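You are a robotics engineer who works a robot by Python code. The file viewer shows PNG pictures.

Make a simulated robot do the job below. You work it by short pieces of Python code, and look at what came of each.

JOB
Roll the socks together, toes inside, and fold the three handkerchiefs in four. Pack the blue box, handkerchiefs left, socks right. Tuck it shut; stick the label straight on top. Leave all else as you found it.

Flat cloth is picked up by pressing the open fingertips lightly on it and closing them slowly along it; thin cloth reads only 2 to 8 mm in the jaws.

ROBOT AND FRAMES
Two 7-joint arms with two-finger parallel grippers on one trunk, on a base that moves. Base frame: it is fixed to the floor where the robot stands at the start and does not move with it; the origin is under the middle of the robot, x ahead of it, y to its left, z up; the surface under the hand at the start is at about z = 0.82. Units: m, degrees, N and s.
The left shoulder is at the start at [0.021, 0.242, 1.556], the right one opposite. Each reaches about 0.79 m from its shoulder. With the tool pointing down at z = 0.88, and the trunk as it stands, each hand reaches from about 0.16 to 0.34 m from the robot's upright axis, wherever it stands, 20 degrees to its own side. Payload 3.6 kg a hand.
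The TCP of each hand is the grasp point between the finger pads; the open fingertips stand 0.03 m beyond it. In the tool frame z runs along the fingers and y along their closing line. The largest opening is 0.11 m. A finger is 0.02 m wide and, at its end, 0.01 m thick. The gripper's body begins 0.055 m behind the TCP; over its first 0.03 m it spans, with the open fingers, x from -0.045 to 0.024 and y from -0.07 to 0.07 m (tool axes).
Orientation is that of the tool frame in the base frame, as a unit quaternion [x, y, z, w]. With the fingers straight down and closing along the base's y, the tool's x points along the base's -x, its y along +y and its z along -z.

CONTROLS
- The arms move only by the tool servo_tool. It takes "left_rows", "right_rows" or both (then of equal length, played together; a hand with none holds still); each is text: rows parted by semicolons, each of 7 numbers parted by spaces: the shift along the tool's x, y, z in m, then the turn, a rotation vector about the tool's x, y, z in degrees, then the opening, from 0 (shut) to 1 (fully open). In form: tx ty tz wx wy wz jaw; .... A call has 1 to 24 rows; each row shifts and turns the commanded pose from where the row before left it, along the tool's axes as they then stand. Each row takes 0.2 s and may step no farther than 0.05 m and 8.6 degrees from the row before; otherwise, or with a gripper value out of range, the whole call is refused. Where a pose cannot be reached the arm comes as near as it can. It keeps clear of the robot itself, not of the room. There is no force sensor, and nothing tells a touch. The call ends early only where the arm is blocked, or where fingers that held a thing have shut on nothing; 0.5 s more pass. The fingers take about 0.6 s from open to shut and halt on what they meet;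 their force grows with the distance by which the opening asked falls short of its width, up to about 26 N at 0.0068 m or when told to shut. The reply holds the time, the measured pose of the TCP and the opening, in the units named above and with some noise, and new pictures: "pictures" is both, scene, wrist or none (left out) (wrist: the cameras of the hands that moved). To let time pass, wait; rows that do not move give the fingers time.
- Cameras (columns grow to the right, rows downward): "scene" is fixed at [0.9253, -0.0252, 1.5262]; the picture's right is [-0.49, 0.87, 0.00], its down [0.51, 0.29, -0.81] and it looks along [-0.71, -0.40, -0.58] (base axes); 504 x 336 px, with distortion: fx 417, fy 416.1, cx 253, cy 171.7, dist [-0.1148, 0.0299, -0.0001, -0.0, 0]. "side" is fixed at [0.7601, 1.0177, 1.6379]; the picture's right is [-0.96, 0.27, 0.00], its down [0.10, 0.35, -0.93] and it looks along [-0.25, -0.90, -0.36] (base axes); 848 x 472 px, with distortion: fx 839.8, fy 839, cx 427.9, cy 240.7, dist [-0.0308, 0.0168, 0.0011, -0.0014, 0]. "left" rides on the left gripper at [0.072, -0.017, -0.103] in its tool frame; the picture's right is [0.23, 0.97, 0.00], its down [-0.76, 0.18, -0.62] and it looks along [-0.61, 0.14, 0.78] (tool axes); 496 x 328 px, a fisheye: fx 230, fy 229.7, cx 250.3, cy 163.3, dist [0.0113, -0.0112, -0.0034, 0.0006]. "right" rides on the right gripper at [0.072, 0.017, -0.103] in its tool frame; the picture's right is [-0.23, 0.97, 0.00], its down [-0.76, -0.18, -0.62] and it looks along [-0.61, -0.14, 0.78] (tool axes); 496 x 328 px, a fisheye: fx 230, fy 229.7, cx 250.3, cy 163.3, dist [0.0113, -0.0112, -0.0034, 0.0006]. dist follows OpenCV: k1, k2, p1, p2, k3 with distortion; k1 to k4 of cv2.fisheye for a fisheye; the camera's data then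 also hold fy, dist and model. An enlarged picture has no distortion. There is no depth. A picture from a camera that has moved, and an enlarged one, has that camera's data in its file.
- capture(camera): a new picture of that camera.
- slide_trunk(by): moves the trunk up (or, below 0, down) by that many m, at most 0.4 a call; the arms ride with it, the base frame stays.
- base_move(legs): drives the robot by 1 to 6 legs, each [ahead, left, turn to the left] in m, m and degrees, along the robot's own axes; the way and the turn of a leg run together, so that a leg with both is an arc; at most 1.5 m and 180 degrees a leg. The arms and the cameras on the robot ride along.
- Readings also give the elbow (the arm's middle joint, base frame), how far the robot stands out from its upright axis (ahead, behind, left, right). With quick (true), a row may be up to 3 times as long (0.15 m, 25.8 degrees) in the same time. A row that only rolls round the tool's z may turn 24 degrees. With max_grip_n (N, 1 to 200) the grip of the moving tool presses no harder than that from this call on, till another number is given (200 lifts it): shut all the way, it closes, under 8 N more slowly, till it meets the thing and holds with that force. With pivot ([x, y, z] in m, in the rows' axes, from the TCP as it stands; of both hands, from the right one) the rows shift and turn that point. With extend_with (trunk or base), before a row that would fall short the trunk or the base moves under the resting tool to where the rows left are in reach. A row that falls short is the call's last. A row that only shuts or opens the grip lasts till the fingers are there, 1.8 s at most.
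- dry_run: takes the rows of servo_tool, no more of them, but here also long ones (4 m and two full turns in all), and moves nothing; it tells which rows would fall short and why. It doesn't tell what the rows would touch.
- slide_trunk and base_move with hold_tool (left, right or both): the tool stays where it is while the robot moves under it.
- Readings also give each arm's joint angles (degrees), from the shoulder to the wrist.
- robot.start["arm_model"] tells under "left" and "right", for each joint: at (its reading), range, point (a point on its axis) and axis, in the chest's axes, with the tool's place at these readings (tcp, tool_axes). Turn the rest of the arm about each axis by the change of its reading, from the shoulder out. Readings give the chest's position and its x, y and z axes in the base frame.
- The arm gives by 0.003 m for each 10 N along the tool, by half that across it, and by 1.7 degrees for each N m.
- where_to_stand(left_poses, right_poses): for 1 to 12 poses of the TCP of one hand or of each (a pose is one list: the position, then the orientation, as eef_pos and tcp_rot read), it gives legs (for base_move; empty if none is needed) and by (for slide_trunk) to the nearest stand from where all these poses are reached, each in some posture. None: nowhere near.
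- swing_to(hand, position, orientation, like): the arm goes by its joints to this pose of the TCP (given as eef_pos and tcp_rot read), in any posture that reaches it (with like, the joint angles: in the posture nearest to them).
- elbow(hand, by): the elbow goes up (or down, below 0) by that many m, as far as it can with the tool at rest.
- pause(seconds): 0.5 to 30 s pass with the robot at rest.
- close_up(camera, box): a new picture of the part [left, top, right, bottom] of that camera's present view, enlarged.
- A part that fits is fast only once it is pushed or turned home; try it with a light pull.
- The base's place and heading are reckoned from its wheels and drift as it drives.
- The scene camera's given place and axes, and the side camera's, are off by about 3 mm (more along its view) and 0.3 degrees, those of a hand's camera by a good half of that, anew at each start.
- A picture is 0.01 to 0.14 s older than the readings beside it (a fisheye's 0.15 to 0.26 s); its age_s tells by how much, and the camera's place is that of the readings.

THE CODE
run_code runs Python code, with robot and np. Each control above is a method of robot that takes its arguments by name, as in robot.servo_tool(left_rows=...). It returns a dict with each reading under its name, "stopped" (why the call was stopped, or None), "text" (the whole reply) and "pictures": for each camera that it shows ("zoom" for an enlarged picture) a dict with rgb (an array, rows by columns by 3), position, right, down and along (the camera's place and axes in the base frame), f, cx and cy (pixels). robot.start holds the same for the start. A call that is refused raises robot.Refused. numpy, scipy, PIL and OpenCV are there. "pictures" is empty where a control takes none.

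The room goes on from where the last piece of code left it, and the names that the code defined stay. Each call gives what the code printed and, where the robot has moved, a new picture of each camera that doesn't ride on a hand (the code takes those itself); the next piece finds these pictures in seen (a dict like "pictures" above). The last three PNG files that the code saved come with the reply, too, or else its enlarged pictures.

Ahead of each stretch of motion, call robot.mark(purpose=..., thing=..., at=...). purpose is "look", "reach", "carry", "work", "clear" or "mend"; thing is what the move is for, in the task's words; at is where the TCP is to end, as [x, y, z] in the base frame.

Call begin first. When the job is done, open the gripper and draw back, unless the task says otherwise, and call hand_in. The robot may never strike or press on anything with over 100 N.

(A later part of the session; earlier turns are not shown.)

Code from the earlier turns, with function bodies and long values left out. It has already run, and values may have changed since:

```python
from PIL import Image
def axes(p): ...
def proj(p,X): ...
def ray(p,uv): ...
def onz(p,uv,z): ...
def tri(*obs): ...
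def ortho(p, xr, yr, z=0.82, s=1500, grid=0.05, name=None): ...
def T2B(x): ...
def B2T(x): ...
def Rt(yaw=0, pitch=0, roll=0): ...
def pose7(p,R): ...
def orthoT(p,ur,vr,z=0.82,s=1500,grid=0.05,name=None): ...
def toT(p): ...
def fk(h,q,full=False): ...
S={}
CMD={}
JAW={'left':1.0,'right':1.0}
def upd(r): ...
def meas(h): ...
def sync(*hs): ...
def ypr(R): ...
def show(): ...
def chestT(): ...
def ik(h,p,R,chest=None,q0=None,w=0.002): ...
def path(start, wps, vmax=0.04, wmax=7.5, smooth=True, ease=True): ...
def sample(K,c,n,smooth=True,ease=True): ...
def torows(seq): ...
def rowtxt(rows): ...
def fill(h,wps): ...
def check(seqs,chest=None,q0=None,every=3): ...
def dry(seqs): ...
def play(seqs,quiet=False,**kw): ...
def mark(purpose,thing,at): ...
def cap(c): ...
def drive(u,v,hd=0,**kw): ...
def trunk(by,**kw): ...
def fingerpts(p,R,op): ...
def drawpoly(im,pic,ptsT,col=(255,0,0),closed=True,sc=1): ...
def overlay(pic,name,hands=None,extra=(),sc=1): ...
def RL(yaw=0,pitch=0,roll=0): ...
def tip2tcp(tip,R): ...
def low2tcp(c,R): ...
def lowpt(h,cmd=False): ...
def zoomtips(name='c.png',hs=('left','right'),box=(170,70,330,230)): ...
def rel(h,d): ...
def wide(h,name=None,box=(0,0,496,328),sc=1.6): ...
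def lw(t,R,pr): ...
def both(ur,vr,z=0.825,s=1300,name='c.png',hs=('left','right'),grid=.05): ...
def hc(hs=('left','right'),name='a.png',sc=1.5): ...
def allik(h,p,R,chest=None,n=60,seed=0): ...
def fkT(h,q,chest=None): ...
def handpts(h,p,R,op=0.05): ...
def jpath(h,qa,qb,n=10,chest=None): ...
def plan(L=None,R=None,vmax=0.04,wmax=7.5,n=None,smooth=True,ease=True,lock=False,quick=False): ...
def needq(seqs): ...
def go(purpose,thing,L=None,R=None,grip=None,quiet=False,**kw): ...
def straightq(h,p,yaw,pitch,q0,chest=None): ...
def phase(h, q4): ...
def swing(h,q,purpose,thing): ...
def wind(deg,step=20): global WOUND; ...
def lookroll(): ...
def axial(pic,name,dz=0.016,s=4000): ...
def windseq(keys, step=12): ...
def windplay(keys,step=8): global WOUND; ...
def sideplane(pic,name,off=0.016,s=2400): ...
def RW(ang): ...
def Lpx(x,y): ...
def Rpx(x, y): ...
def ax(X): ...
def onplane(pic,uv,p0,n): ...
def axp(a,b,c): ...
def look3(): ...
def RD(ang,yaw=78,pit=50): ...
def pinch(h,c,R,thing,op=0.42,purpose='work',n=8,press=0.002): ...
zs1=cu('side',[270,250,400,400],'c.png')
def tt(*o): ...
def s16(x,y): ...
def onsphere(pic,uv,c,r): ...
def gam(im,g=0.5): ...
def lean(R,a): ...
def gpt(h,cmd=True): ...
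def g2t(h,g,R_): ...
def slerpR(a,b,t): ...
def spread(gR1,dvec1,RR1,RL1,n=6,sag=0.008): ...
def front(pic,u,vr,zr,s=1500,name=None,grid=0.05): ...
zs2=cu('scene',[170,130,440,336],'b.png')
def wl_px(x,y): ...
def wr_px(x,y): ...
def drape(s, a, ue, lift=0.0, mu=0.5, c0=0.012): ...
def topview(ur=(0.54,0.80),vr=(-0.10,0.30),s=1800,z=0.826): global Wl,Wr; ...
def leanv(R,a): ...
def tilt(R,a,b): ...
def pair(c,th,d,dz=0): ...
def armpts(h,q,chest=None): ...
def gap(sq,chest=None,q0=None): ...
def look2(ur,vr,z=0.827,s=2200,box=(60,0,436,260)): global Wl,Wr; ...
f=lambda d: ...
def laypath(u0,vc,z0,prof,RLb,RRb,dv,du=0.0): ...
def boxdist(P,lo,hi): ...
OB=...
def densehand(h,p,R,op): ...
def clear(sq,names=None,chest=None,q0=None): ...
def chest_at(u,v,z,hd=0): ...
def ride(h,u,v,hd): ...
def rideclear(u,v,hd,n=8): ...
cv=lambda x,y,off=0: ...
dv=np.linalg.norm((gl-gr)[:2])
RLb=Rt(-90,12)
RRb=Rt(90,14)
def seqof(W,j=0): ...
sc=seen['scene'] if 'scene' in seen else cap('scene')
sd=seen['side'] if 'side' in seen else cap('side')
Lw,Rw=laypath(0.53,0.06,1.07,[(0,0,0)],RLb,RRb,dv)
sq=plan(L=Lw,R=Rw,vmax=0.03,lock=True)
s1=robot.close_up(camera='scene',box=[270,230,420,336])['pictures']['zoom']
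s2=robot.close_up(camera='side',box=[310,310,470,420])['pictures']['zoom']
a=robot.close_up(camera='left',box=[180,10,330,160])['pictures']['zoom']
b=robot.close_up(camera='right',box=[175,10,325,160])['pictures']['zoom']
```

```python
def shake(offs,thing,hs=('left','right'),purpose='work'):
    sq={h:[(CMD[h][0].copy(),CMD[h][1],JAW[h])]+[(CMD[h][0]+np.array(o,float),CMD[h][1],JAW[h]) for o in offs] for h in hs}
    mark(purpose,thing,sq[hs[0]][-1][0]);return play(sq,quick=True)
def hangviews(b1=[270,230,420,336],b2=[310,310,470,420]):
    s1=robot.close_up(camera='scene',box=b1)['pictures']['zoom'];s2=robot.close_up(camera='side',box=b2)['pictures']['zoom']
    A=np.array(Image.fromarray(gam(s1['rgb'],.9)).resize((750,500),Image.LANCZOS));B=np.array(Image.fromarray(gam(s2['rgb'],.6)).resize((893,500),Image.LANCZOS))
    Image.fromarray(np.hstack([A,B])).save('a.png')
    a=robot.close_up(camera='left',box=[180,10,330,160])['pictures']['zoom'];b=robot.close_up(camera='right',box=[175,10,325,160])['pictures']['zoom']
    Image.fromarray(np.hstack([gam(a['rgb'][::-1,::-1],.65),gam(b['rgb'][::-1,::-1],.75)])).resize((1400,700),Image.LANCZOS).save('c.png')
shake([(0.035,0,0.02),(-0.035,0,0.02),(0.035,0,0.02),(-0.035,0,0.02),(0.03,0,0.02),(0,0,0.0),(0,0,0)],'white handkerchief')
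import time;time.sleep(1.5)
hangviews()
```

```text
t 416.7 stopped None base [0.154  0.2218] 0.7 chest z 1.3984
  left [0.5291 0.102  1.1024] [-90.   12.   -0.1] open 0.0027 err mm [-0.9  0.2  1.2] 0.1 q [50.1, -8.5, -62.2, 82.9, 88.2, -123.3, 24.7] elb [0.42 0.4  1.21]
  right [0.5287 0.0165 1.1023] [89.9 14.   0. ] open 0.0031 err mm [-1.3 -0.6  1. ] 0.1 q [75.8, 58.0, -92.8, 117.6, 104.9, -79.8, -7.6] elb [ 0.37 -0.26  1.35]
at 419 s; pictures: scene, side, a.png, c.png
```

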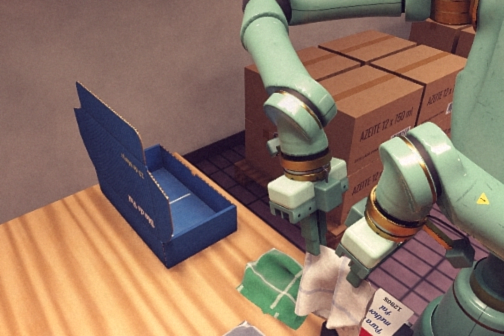

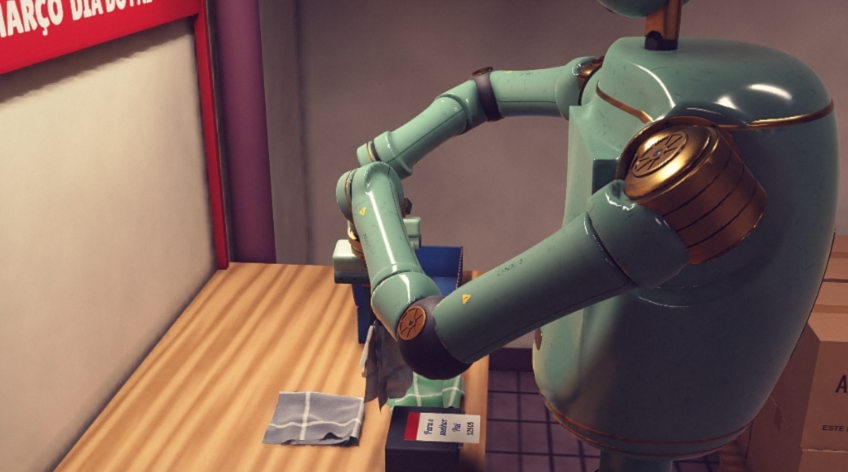

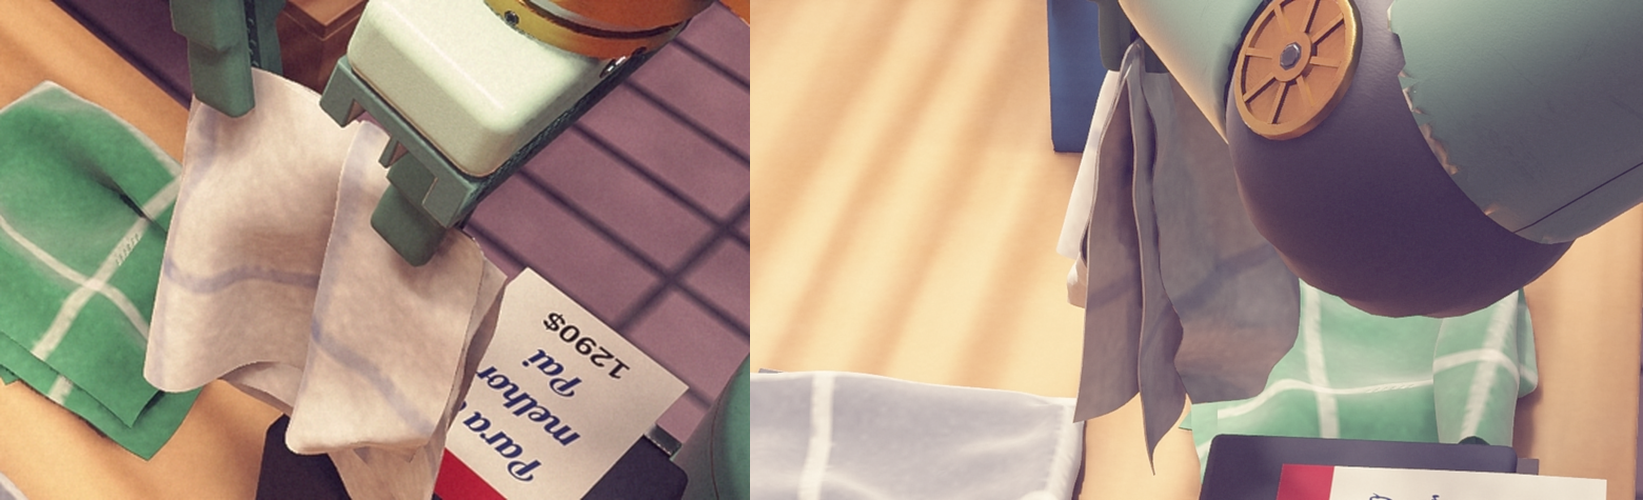

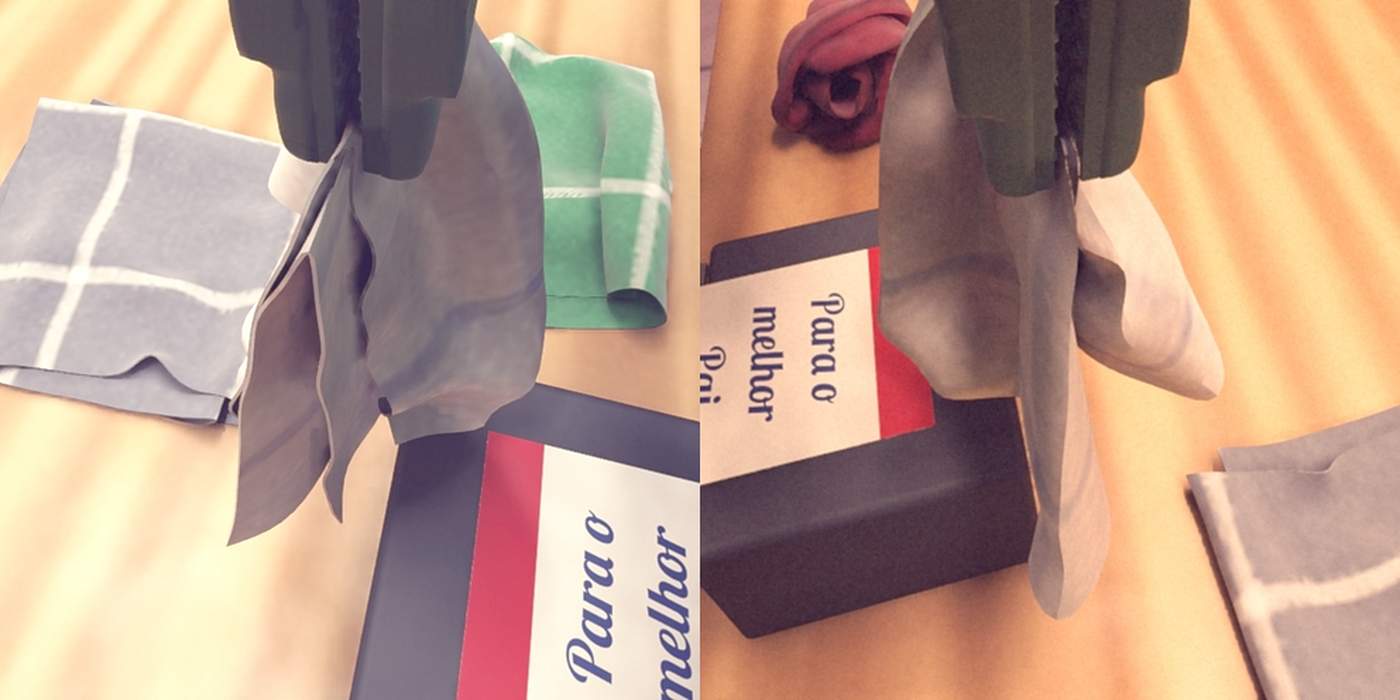

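```python
go('work','white handkerchief',L=[(None,None,0.0),(rel('left',[0,0.012,0]),None,0.0)],grip=4,n=5,ease=False)
hangviews()
```

```text
t 421.1 stopped None base [0.1539 0.2217] 0.7 chest z 1.3984
  left [0.5299 0.1138 1.1017] [-90.4  12.1  -0.5] open 0.003 err mm [-0.1  0.   0.5] 0.2 q [49.8, -6.4, -62.0, 85.2, 89.3, -123.9, 25.1] elb [0.42 0.41 1.21]
  right [0.529  0.0169 1.1022] [90. 14.  0.] open 0.0032 err mm [-1.  -0.3  0.9] 0.0 q [75.7, 58.0, -92.8, 117.6, 104.9, -79.7, -7.6] elb [ 0.37 -0.26  1.35]
at 422 s; pictures: scene, side, a.png, c.png
```

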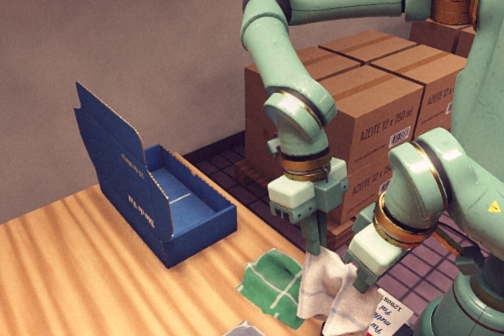

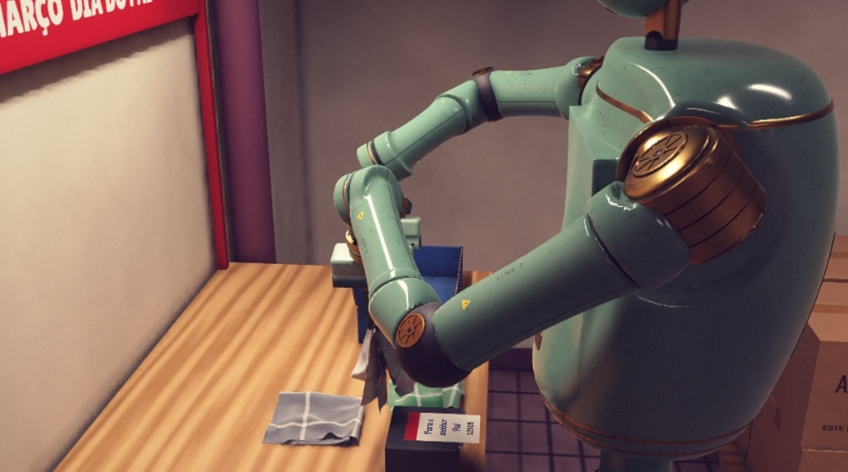

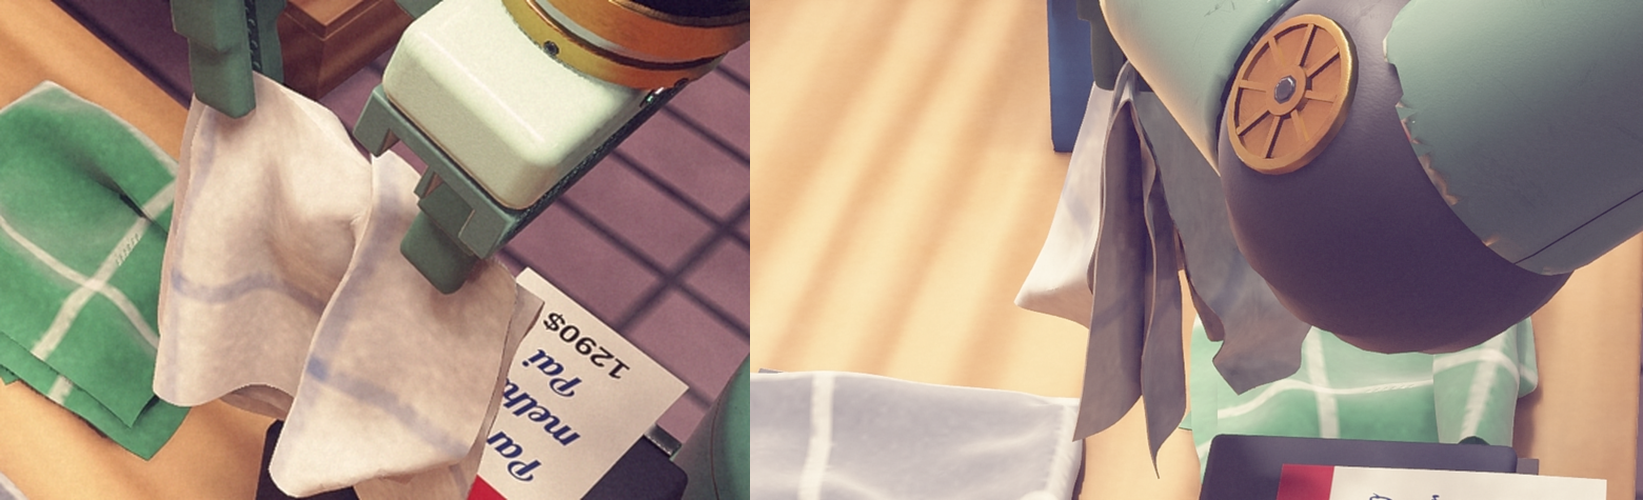

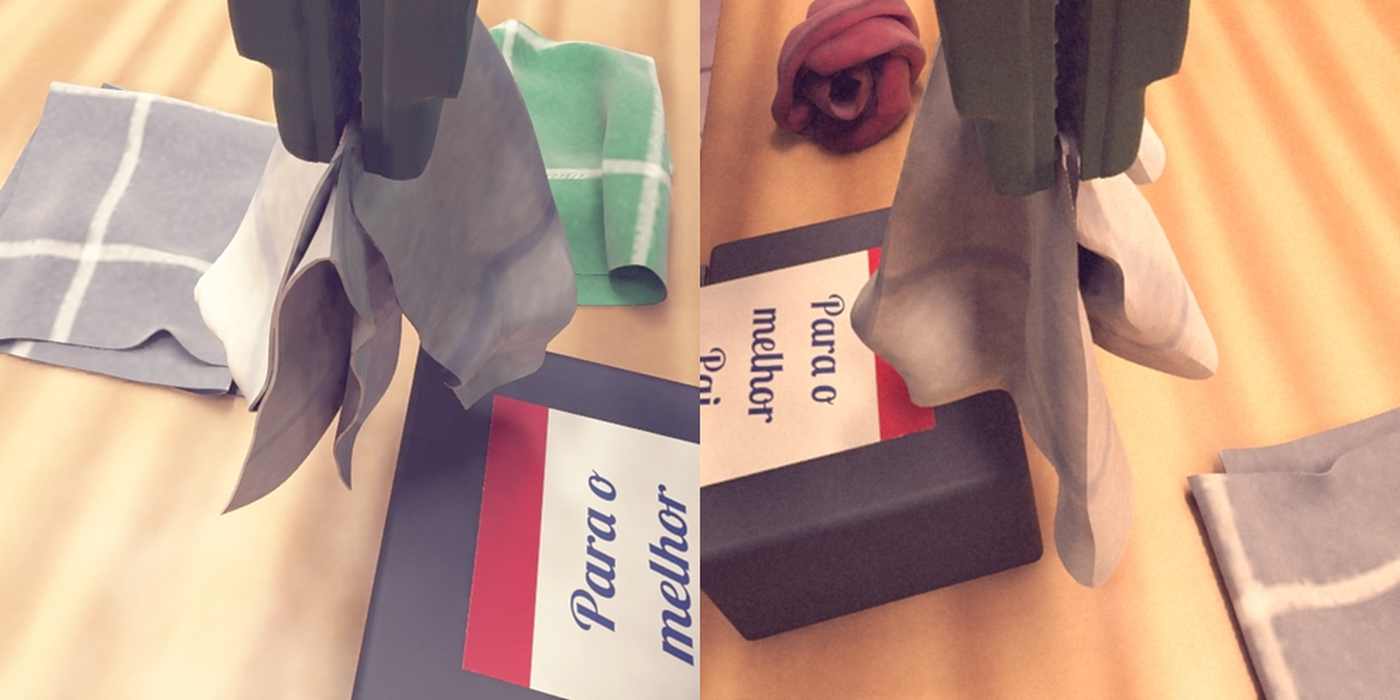

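```python
zl=robot.close_up(camera='left',box=[200,40,310,150])['pictures']['zoom'];zs=robot.close_up(camera='side',box=[330,345,440,415])['pictures']['zoom']
print(zl['rgb'].shape,zs['rgb'].shape)
Image.fromarray(gam(zl['rgb'],.6)).resize((992,992),Image.LANCZOS).save('a.png');Image.fromarray(gam(zs['rgb'],.55)).resize((zs['rgb'].shape[1]*3//2,zs['rgb'].shape[0]*3//2),Image.LANCZOS).save('b.png')
```

```text
(496, 496, 3) (475, 848, 3)
at 422 s; pictures: a.png, b.png
```

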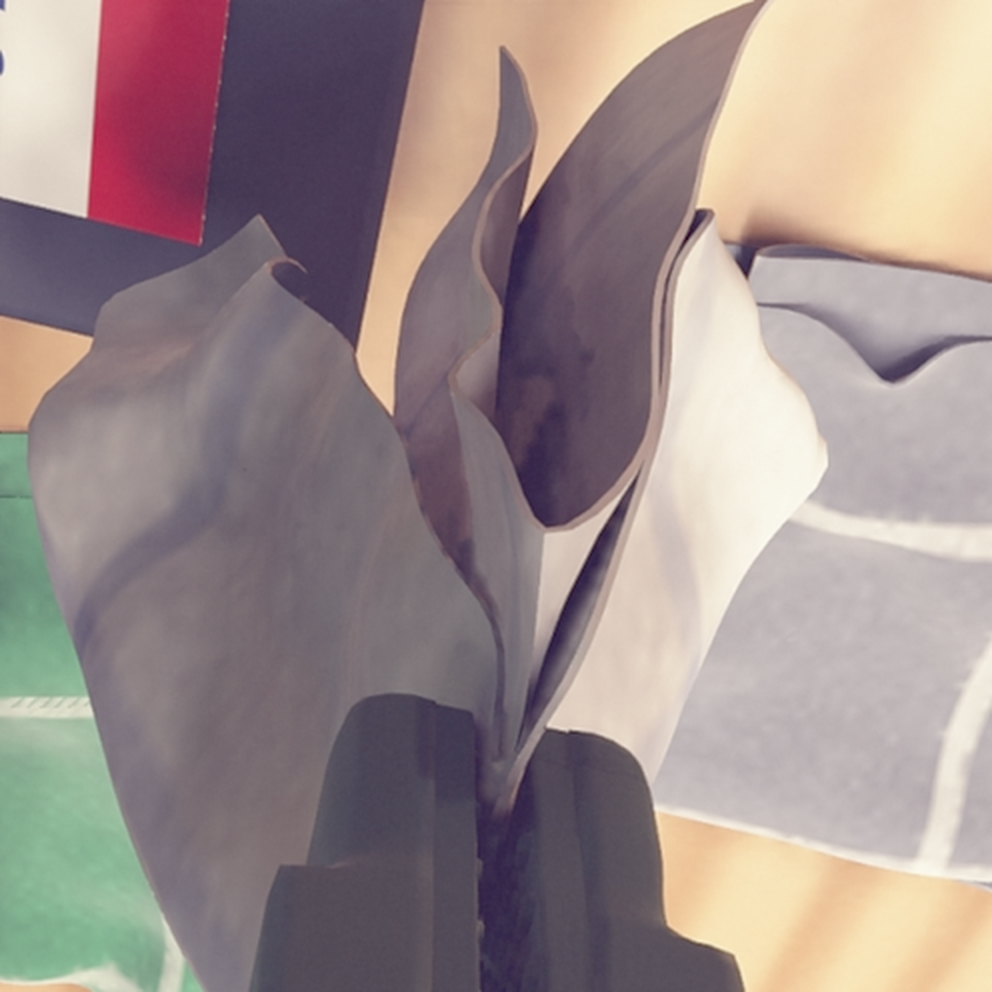

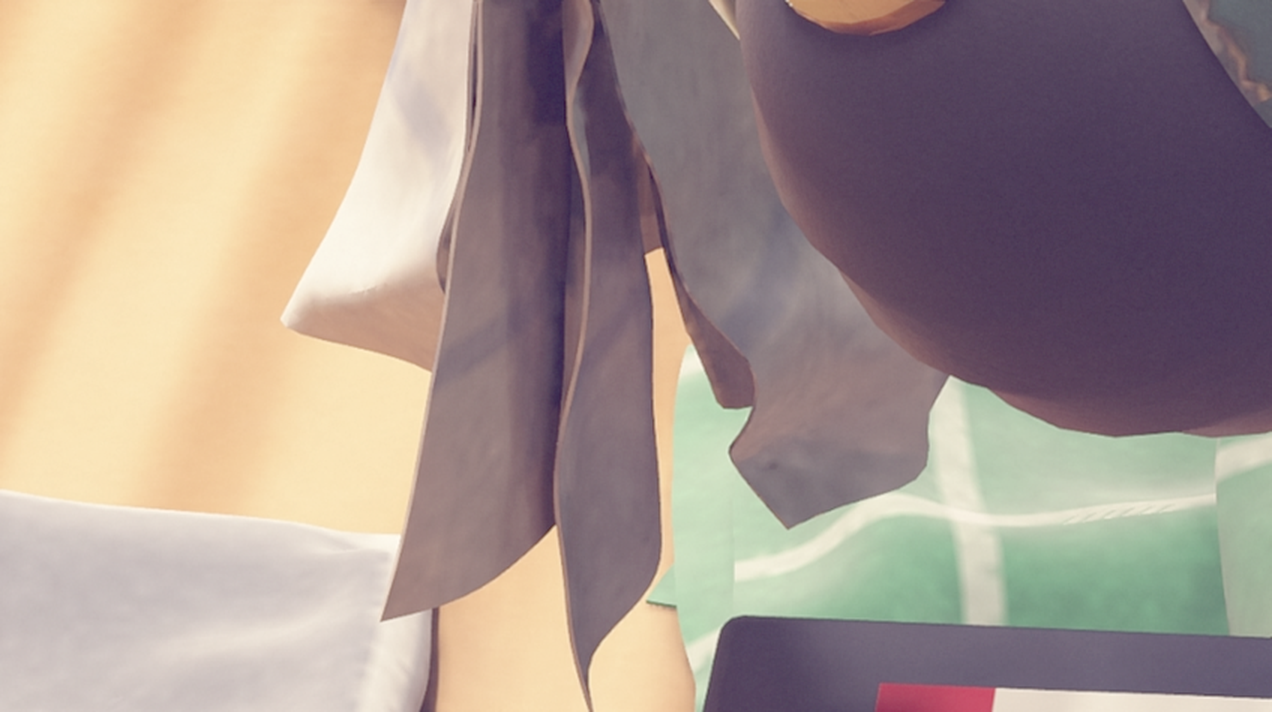

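```python
for nm,a,b in [('outer near',(260,215),(788,528)),('inner near',(503,46),(592,718)),('inner far',(772,-6),(382,621))]:
    print(nm,tt((zl,np.array(a)/2),(zs,np.array(b)/1.5)))
print(gpt('left'),gpt('right'))
```

```text
outer near (array([0.498 , 0.0849, 0.9335]), [0.0034, 0.0034])
inner near (array([0.5265, 0.1072, 0.913 ]), [0.0038, 0.0038])
inner far (array([0.5542, 0.1328, 0.9458]), [0.004, 0.004])
[0.53   0.1164 1.07  ] [0.53   0.0156 1.07  ]
at 422 s; pictures: none, as the robot has not moved
```

```python
go('work','white handkerchief',L=[(rel('left',[0,0.011,0]),None,0.0)],grip=2.5,n=4,ease=False)
hangviews(b1=[280,236,430,336])
```

```text
t 423.4 stopped None base [0.1539 0.2217] 0.7 chest z 1.3984
  left [0.5297 0.1249 1.102 ] [-89.8  12.4   0.1] open 0.0032 err mm [-0.3  0.1  0.8] 0.4 q [49.5, -4.4, -61.8, 87.6, 90.3, -124.3, 25.5] elb [0.42 0.42 1.2 ]
  right [0.5289 0.0176 1.1024] [90.1 14.2  0.1] open 0.0032 err mm [-1.1  0.4  1.1] 0.2 q [75.7, 58.0, -92.8, 117.6, 104.9, -79.6, -7.7] elb [ 0.37 -0.26  1.35]
at 424 s; pictures: scene, side, a.png, c.png
```

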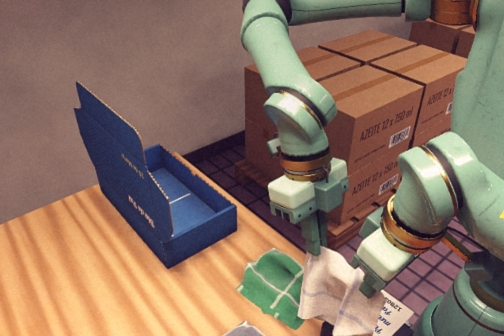

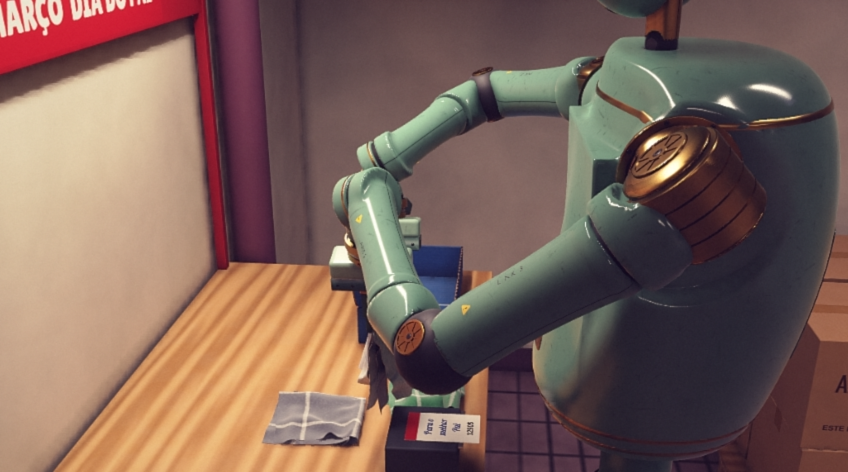

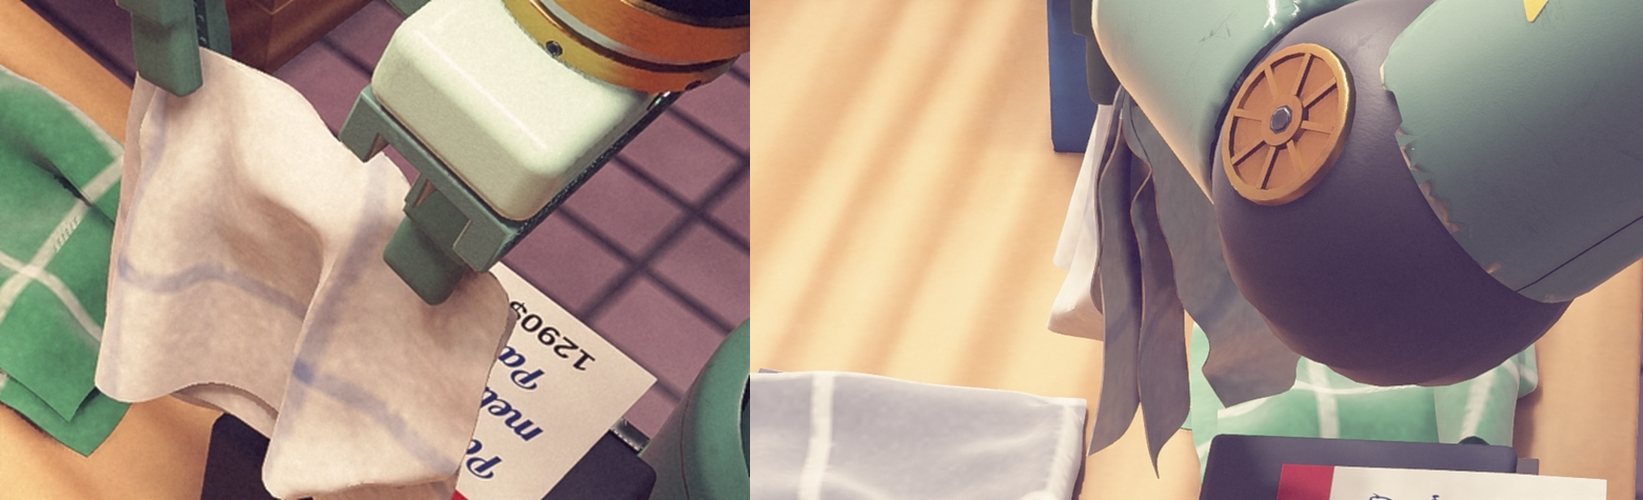

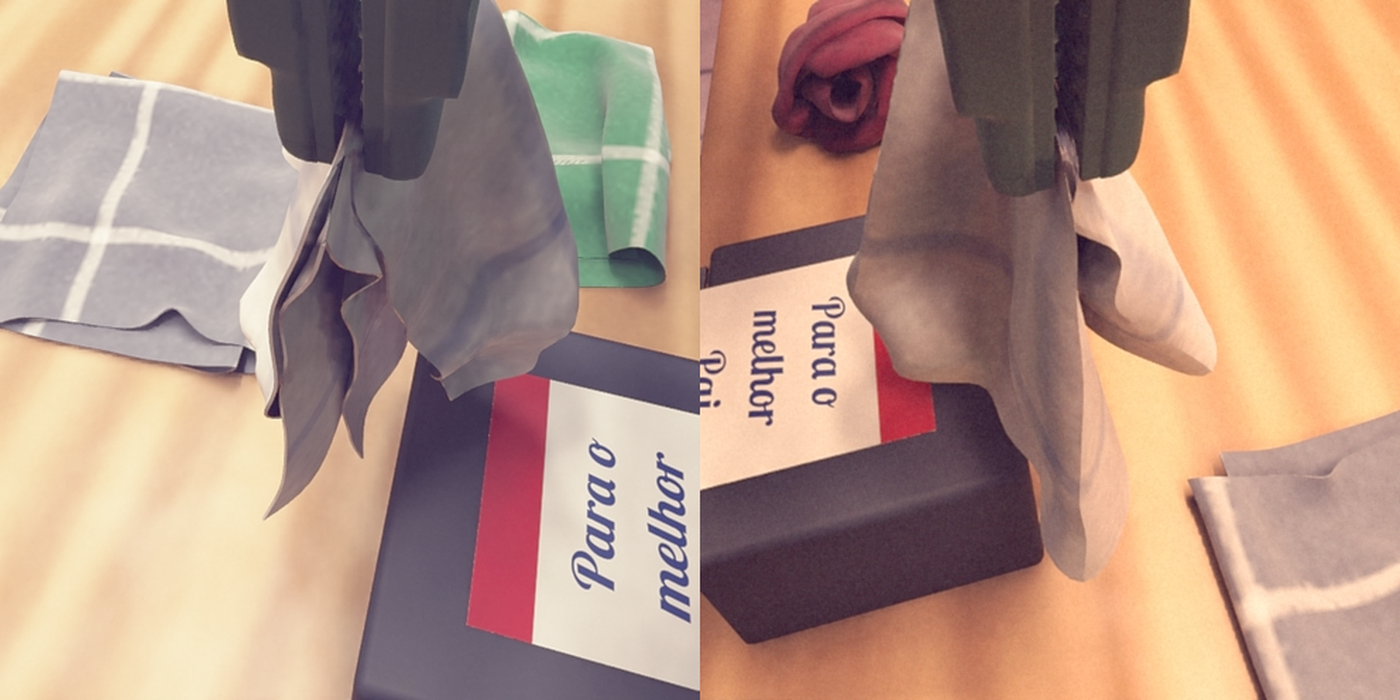

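```python
go('carry','white handkerchief',L=[(rel('left',[0,-0.003,0]),None,0.0)],grip=200,n=2,ease=False)
rideclear(0.135,-0.25,0,n=16);print(ride('left',0.135,-0.25,0)[0],ride('right',0.135,-0.25,0)[0])
```

```text
t 424.6 stopped None base [0.1539 0.2217] 0.7 chest z 1.3984
  left [0.5304 0.1227 1.1015] [-90.4  12.1  -0.5] open 0.0026 err mm [0.4 0.9 0.3] 0.2 q [49.5, -4.8, -61.9, 87.0, 90.0, -124.1, 25.3] elb [0.42 0.42 1.2 ]
  right [0.5292 0.0166 1.1021] [90. 14.  0.] open 0.0031 err mm [-0.8 -0.5  0.8] 0.0 q [75.7, 58.0, -92.8, 117.6, 104.9, -79.7, -7.6] elb [ 0.37 -0.26  1.35]
left {'lid': 0.033}
right {'lid': 0.028}
[ 0.5098 -0.3545  1.1012] [ 0.5085 -0.4592  1.1013]
at 425 s; pictures: scene, side
```

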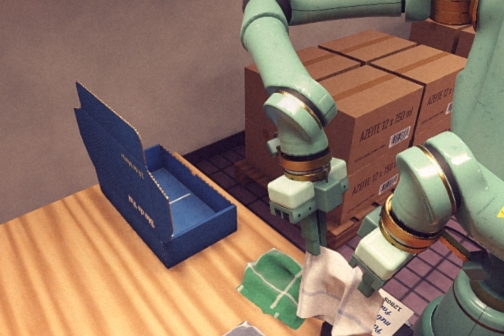

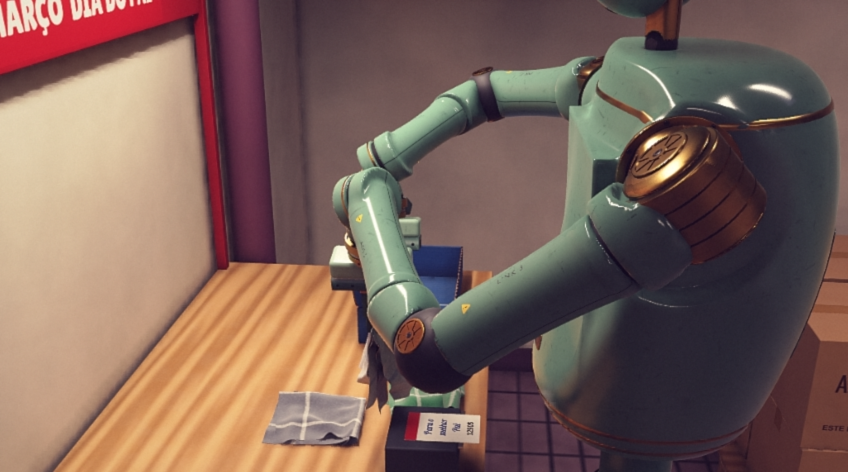

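```python
z=robot.close_up(camera='scene',box=[200,0,504,260])['pictures']['zoom'];Image.fromarray(gam(z['rgb'],.7)).resize((z['rgb'].shape[1]*2,z['rgb'].shape[0]*2),Image.LANCZOS).save('a.png')
sc=seen['scene']
for uv in[(340,247),(425,175),(232,165)]: print(uv,B2T(onz(sc,uv,0.0)))
```

```text
(340, 247) [-0.4124 -0.5434  0.    ]
(425, 175) [-1.3075 -0.5917  0.    ]
(232, 165) [-0.4477 -1.4696  0.    ]
at 425 s; pictures: a.png
```

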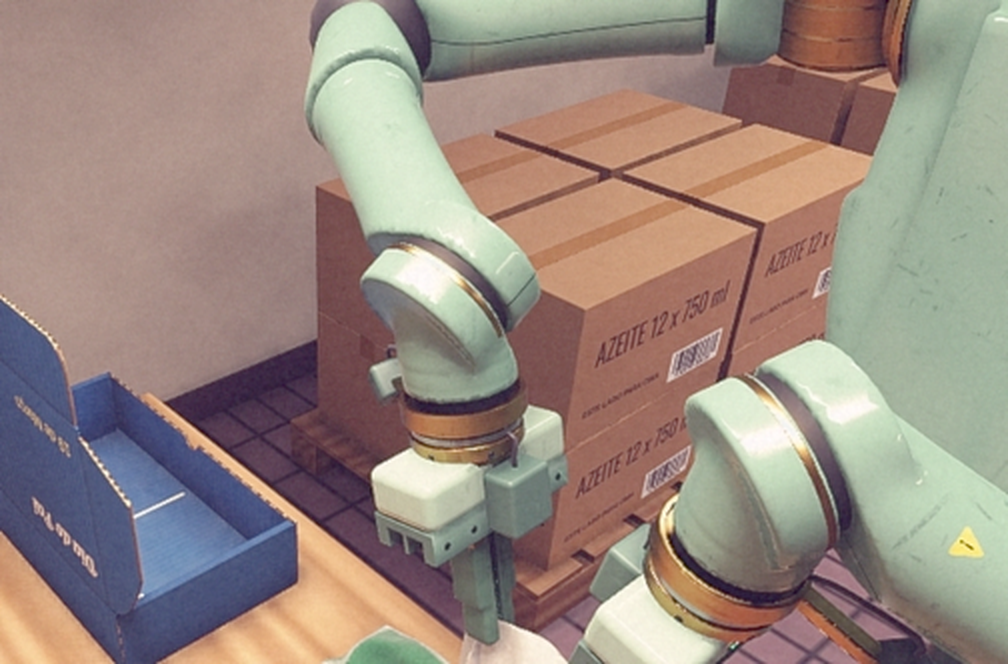

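```python
mark('carry','white handkerchief',ride('left',0.135,-0.245,0)[0]);drive(0.135,-0.245,0)
Wl=wide('left');Wr=wide('right')
Image.fromarray(np.hstack([gam(Wl['rgb'][::-1,::-1],.7),gam(Wr['rgb'][::-1,::-1],.7)])).resize((1600,800),Image.LANCZOS).save('a.png')
```

```text
t 428.8 stopped None base [ 0.1365 -0.2425] -0.5 chest z 1.3985
  left [ 0.5078 -0.3542  1.1015] [-91.2  12.2  -0.2] open 0.0026 err mm [0. 0. 0.] 0.0 q [49.5, -4.8, -61.9, 87.1, 90.0, -124.1, 25.3] elb [ 0.4  -0.06  1.2 ]
  right [ 0.5048 -0.46    1.1022] [88.8 14.  -0.1] open 0.0031 err mm [0. 0. 0.] 0.0 q [75.8, 58.0, -92.8, 117.6, 104.9, -79.8, -7.6] elb [ 0.34 -0.74  1.35]
at 430 s; pictures: scene, side, a.png
```

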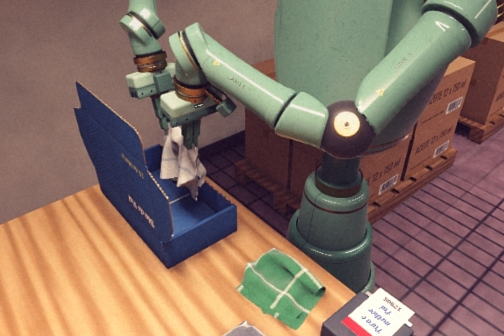

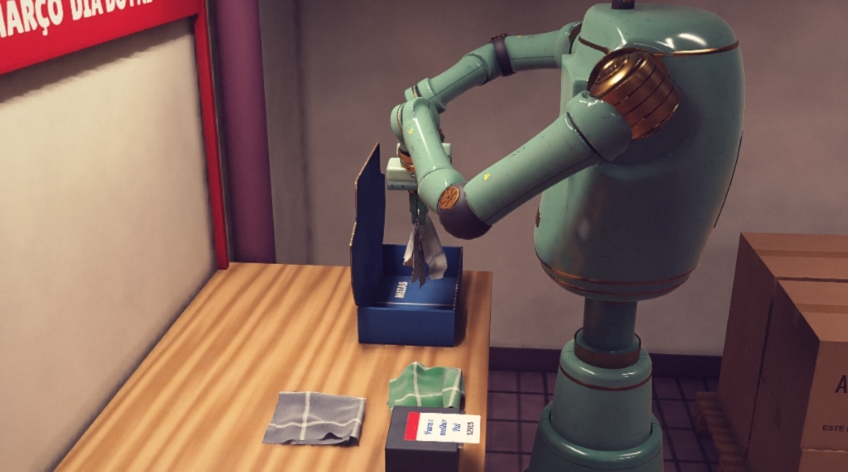

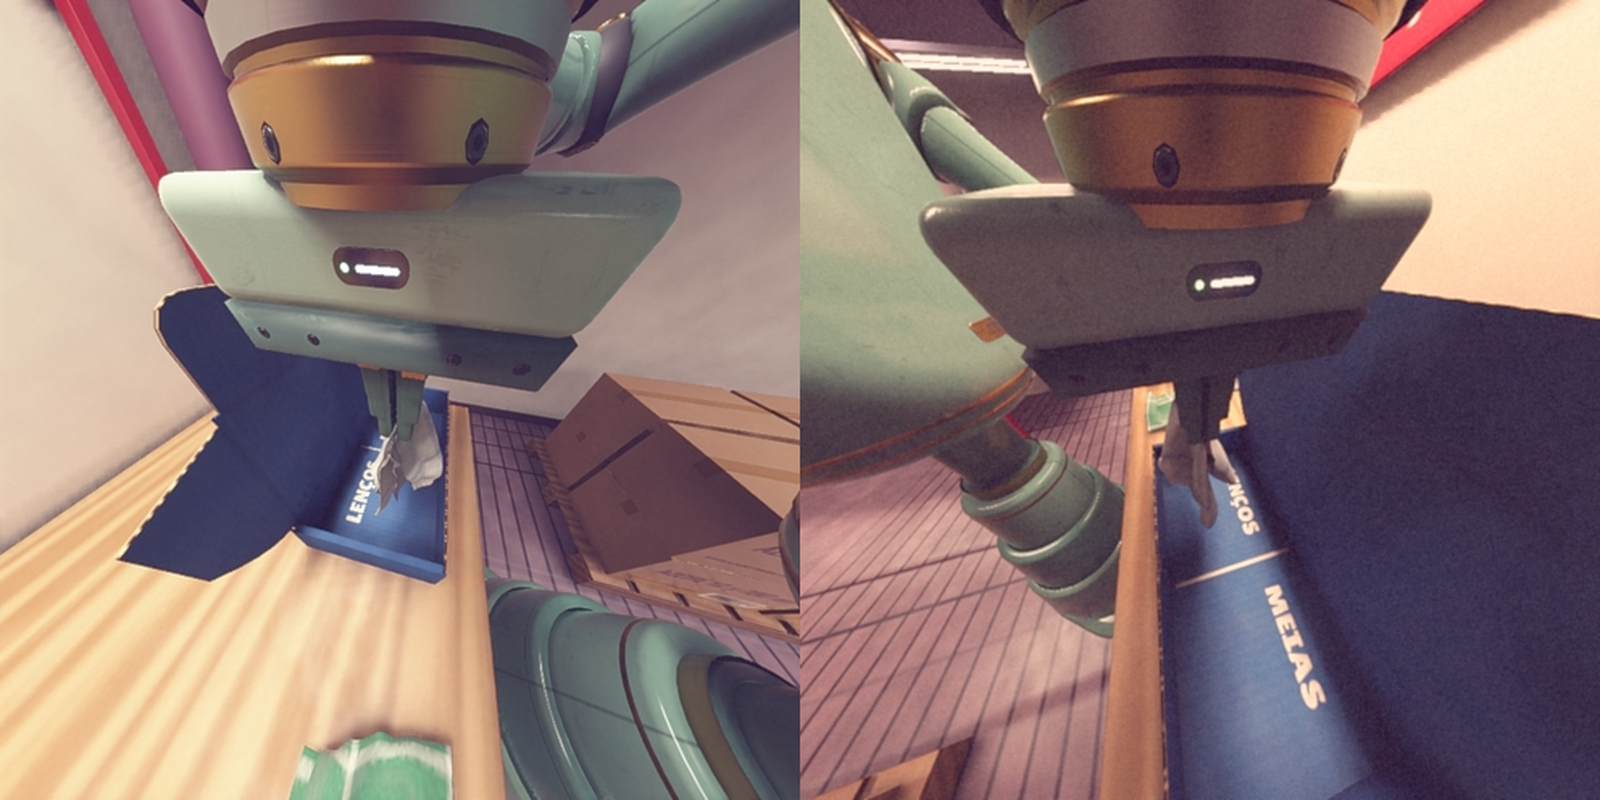

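```python
Wl=wide('left',box=(110,0,410,200));Wr=wide('right',box=(110,0,410,200))
Image.fromarray(np.hstack([gam(orthoT(W,(0.38,0.70),(-0.70,-0.22),z=0.903,s=1650,grid=0.02),.7) for W in(Wl,Wr)])).save('a.png')
Image.fromarray(np.hstack([gam(orthoT(W,(0.38,0.70),(-0.70,-0.22),z=0.826,s=1650,grid=0.02),.7) for W in(Wl,Wr)])).save('b.png')
s1=robot.close_up(camera='scene',box=[120,110,260,230])['pictures']['zoom'];s2=robot.close_up(camera='side',box=[340,190,490,310])['pictures']['zoom']
A=np.array(Image.fromarray(gam(s1['rgb'],.8)).resize((750,500),Image.LANCZOS));B=np.array(Image.fromarray(gam(s2['rgb'],.7)).resize((893,500),Image.LANCZOS))
Image.fromarray(np.hstack([A,B])).save('c.png')
```

```text
at 430 s; pictures: a.png, b.png, c.png
```

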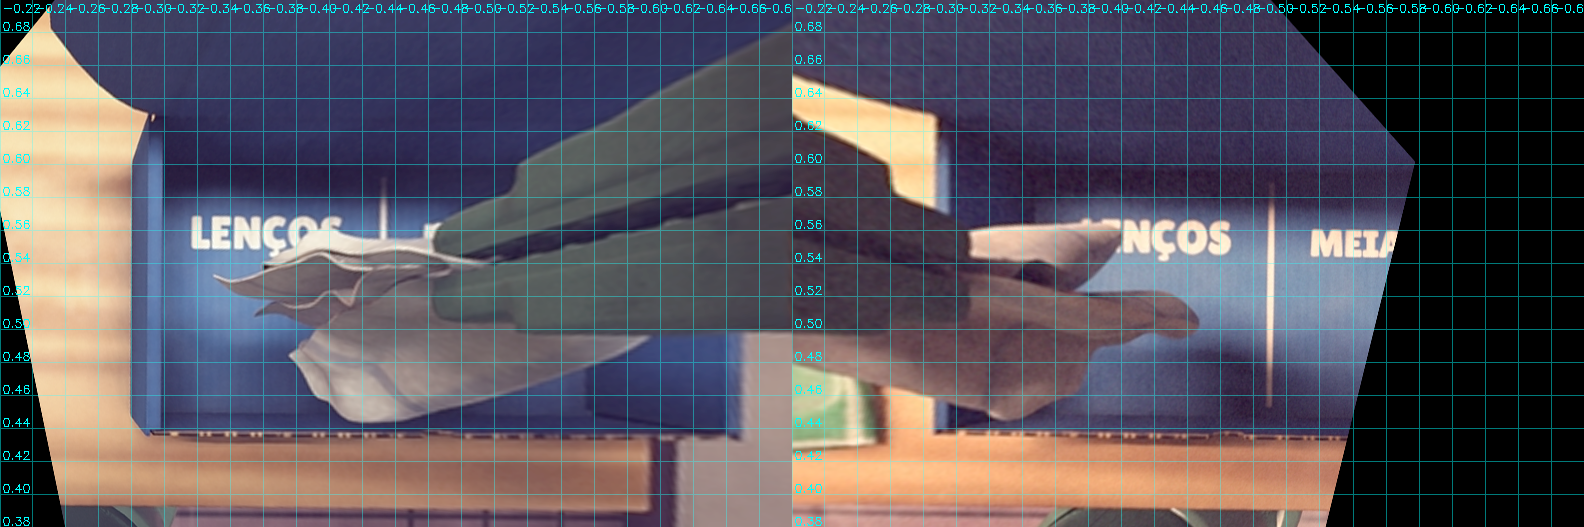

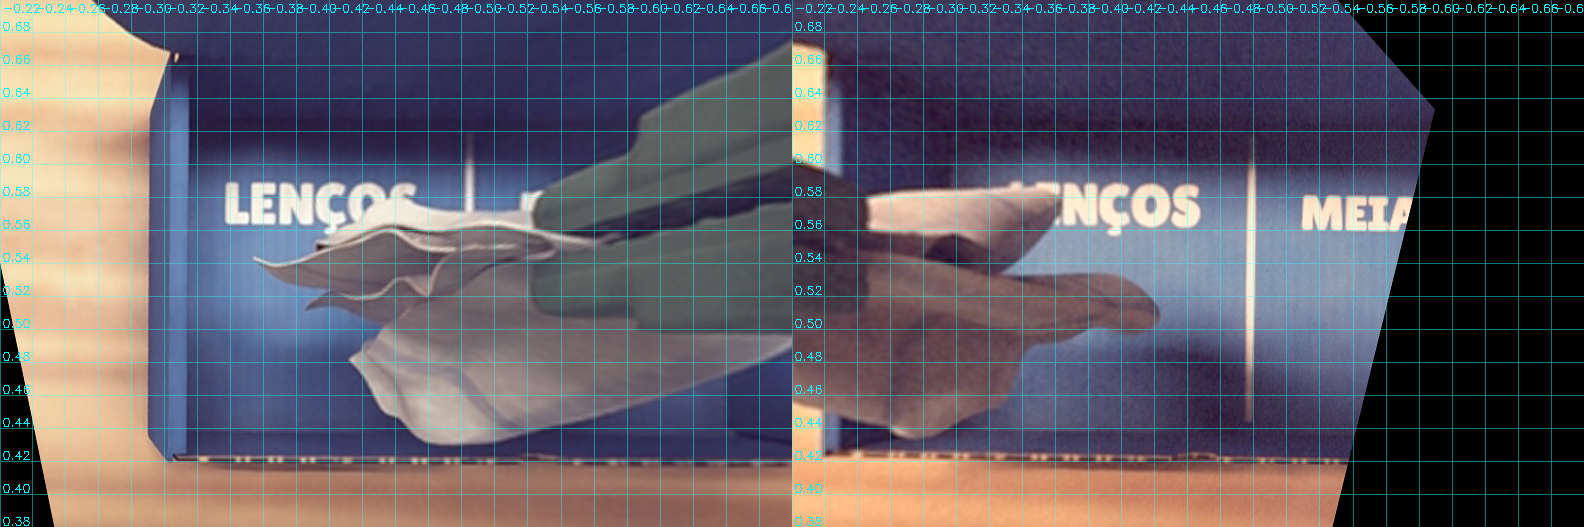

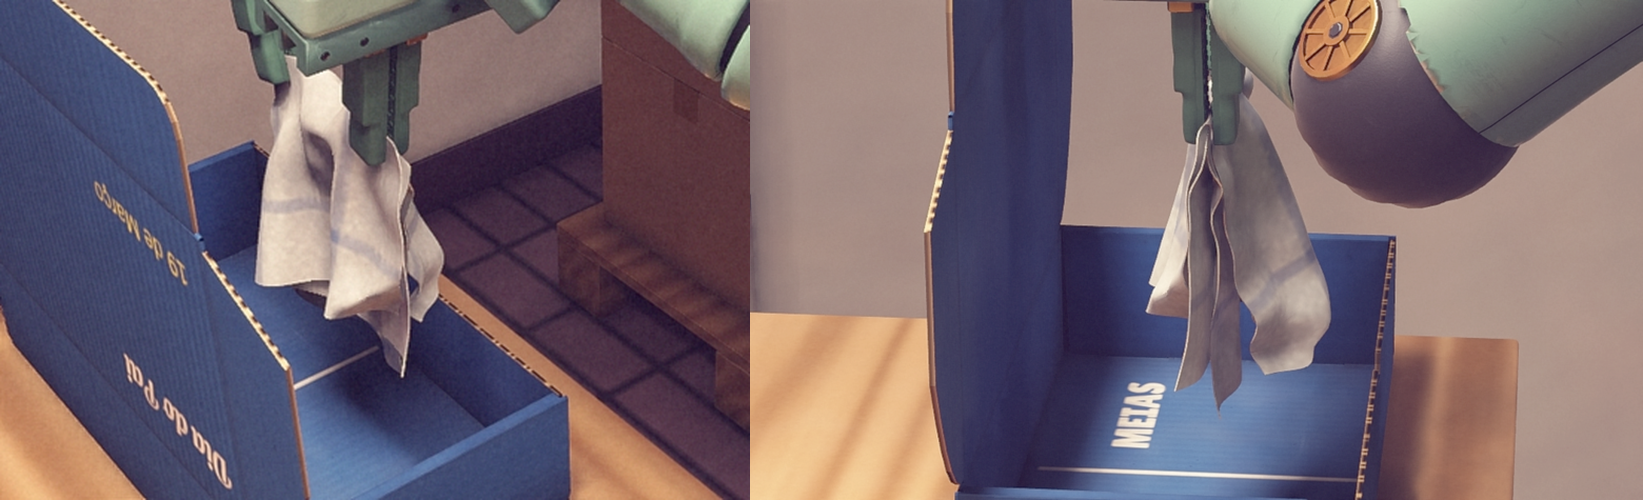

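```python
def setbox(du,dvv):
    OB.update({'wing':([0.615+du,-0.31+dvv,0.9],[0.632+du,-0.24+dvv,1.06]),'lid':([0.616+du,-0.66+dvv,0.82],[0.635+du,-0.305+dvv,1.155]),
    'lwall':([0.427+du,-0.305+dvv,0.8],[0.63+du,-0.294+dvv,0.904]),'fwall':([0.426+du,-0.65+dvv,0.8],[0.432+du,-0.293+dvv,0.904]),'rwall':([0.427+du,-0.651+dvv,0.8],[0.63+du,-0.639+dvv,0.904])})
setbox(0.008,0.006)
dv=np.linalg.norm(gpt('left')-gpt('right'));print(dv,gpt('left'),gpt('right'))
prof=[(0.045,0.205,22),(0.0,0.175,45)]
Lw,Rw=laypath(0.597,-0.3985,0.825,prof,RLb,RRb,dv)
sq=plan(L=Lw,R=Rw,vmax=0.025,wmax=6,lock=True);gap(sq);qq=check(sq,every=4);clear(sq)
prof2=[(0,0.175,45),(-0.005,0.14,45),(0.004,0.122,43),(0.03,0.105,38),(0.066,0.088,30),(0.096,0.062,21),(0.118,0.034,14)]
L2,R2=laypath(0.597,-0.3985,0.825,prof2,RLb,RRb,dv);s2={'left':seqof(L2),'right':seqof(R2)};check(s2,q0=qq,every=3);clear(s2,q0=qq);gap(s2,q0=qq)
```

```text
0.10974074212214702 [ 0.5078 -0.3518  1.0703] [ 0.5048 -0.4614  1.0709]
gaps arm-arm, arm-hand, hand-hand [0.064 0.066 0.041] [9 5 7]
left 0 [ 0.508 -0.354  1.101] [  49.   -5.  -62.   87.   90. -124.   25.] 0.0 [ 0.4  -0.06  1.2 ]
left 4 [ 0.537 -0.346  1.063] [  44.   -1.  -68.   91.   60. -109.   16.] 0.0 [ 0.39 -0.04  1.18]
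left 8 [ 0.571 -0.346  1.026] [ 43.   2. -80.  87.  28. -88.  16.] 0.0 [ 0.38 -0.03  1.17]
left 9 [ 0.575 -0.346  1.022] [ 43.   2. -81.  86.  24. -86.  17.] 0.0 [ 0.38 -0.03  1.17]
left worst 0.0
right 0 [ 0.505 -0.46   1.102] [ 76.  58. -93. 118. 105. -80.  -8.] 0.0 [ 0.34 -0.74  1.35]
right 4 [ 0.537 -0.452  1.063] [ 66.  58. -92. 119.  71. -66.  -5.] 0.0001 [ 0.33 -0.74  1.31]
right 8 [ 0.571 -0.452  1.026] [ 51.  56. -88. 115.  26. -53.   6.] 0.0002 [ 0.31 -0.73  1.27]
right 9 [ 0.575 -0.452  1.022] [ 48.  55. -87. 114.  20. -52.   8.] 0.0 [ 0.31 -0.73  1.26]
right worst 0.0002
left {'wing': (0.042, 9, 'hand'), 'lid': (0.02, 9, 'hand')}
right {'lid': (0.02, 9, 'hand')}
left 0 [ 0.575 -0.346  1.022] [ 43.   2. -81.  86.  24. -86.  17.] 0.0 [ 0.38 -0.03  1.17]
left 3 [ 0.548 -0.346  0.955] [ 40.   0. -85.  78.  24. -78.  17.] 0.0 [ 0.36 -0.03  1.15]
left 6 [ 0.471 -0.346  0.889] [ 35.  -1. -82.  73.  44. -78.   9.] 0.0001 [ 0.34 -0.04  1.14]
left worst 0.0001
right 0 [ 0.575 -0.452  1.022] [ 48.  55. -87. 114.  20. -52.   8.] 0.0 [ 0.31 -0.73  1.26]
right 3 [ 0.548 -0.452  0.955] [ 44.  52. -91. 107.  19. -47.   8.] 0.0 [ 0.3  -0.72  1.24]
right 6 [ 0.471 -0.452  0.889] [  49.   49. -102.  102.   48.  -46.   -4.] 0.0002 [ 0.32 -0.7   1.24]
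right worst 0.0002
left {'wing': (0.031, 1, 'hand'), 'lid': (0.015, 1, 'hand'), 'lwall': (0.029, 6, 'hand'), 'fwall': (0.011, 6, 'hand')}
right {'lid': (0.015, 1, 'hand'), 'fwall': (0.011, 6, 'hand')}
gaps arm-arm, arm-hand, hand-hand [0.064 0.066 0.041] [6 2 2]
at 430 s; pictures: none, as the robot has not moved
```

```python
go('carry','white handkerchief',L=Lw,R=Rw,vmax=0.025,wmax=6,lock=True)
def boxviews():
    global Wl,Wr,zs1,zs2
    zs1=robot.close_up(camera='scene',box=[120,140,260,260])['pictures']['zoom'];zs2=robot.close_up(camera='side',box=[335,225,485,345])['pictures']['zoom']
    A=np.array(Image.fromarray(gam(zs1['rgb'],.7)).resize((750,500),Image.LANCZOS));B=np.array(Image.fromarray(gam(zs2['rgb'],.65)).resize((893,500),Image.LANCZOS))
    Image.fromarray(np.hstack([A,B])).save('a.png')
    Wl=wide('left',box=(130,0,370,200));Wr=wide('right',box=(130,0,370,200))
    Image.fromarray(np.hstack([gam(Wl['rgb'][::-1,::-1],.65),gam(Wr['rgb'][::-1,::-1],.65)])).resize((1500,750),Image.LANCZOS).save('c.png')
boxviews()
```

```text
t 432.5 stopped None base [ 0.1364 -0.2424] -0.5 chest z 1.3984
  left [ 0.5745 -0.3461  1.0225] [-17.   45.9  78.1] open 0.0026 err mm [-0.4  0.1  0.4] 0.4 q [43.4, 1.7, -81.6, 86.3, 24.4, -86.4, 17.1] elb [ 0.38 -0.02  1.17]
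  right [ 0.5762 -0.4517  1.0214] [ 19.4  46.4 -76.3] open 0.0031 err mm [ 1.3  0.2 -0.7] 0.3 q [47.9, 55.1, -86.6, 113.9, 20.9, -52.0, 7.4] elb [ 0.31 -0.73  1.26]
at 433 s; pictures: scene, side, a.png, c.png
```

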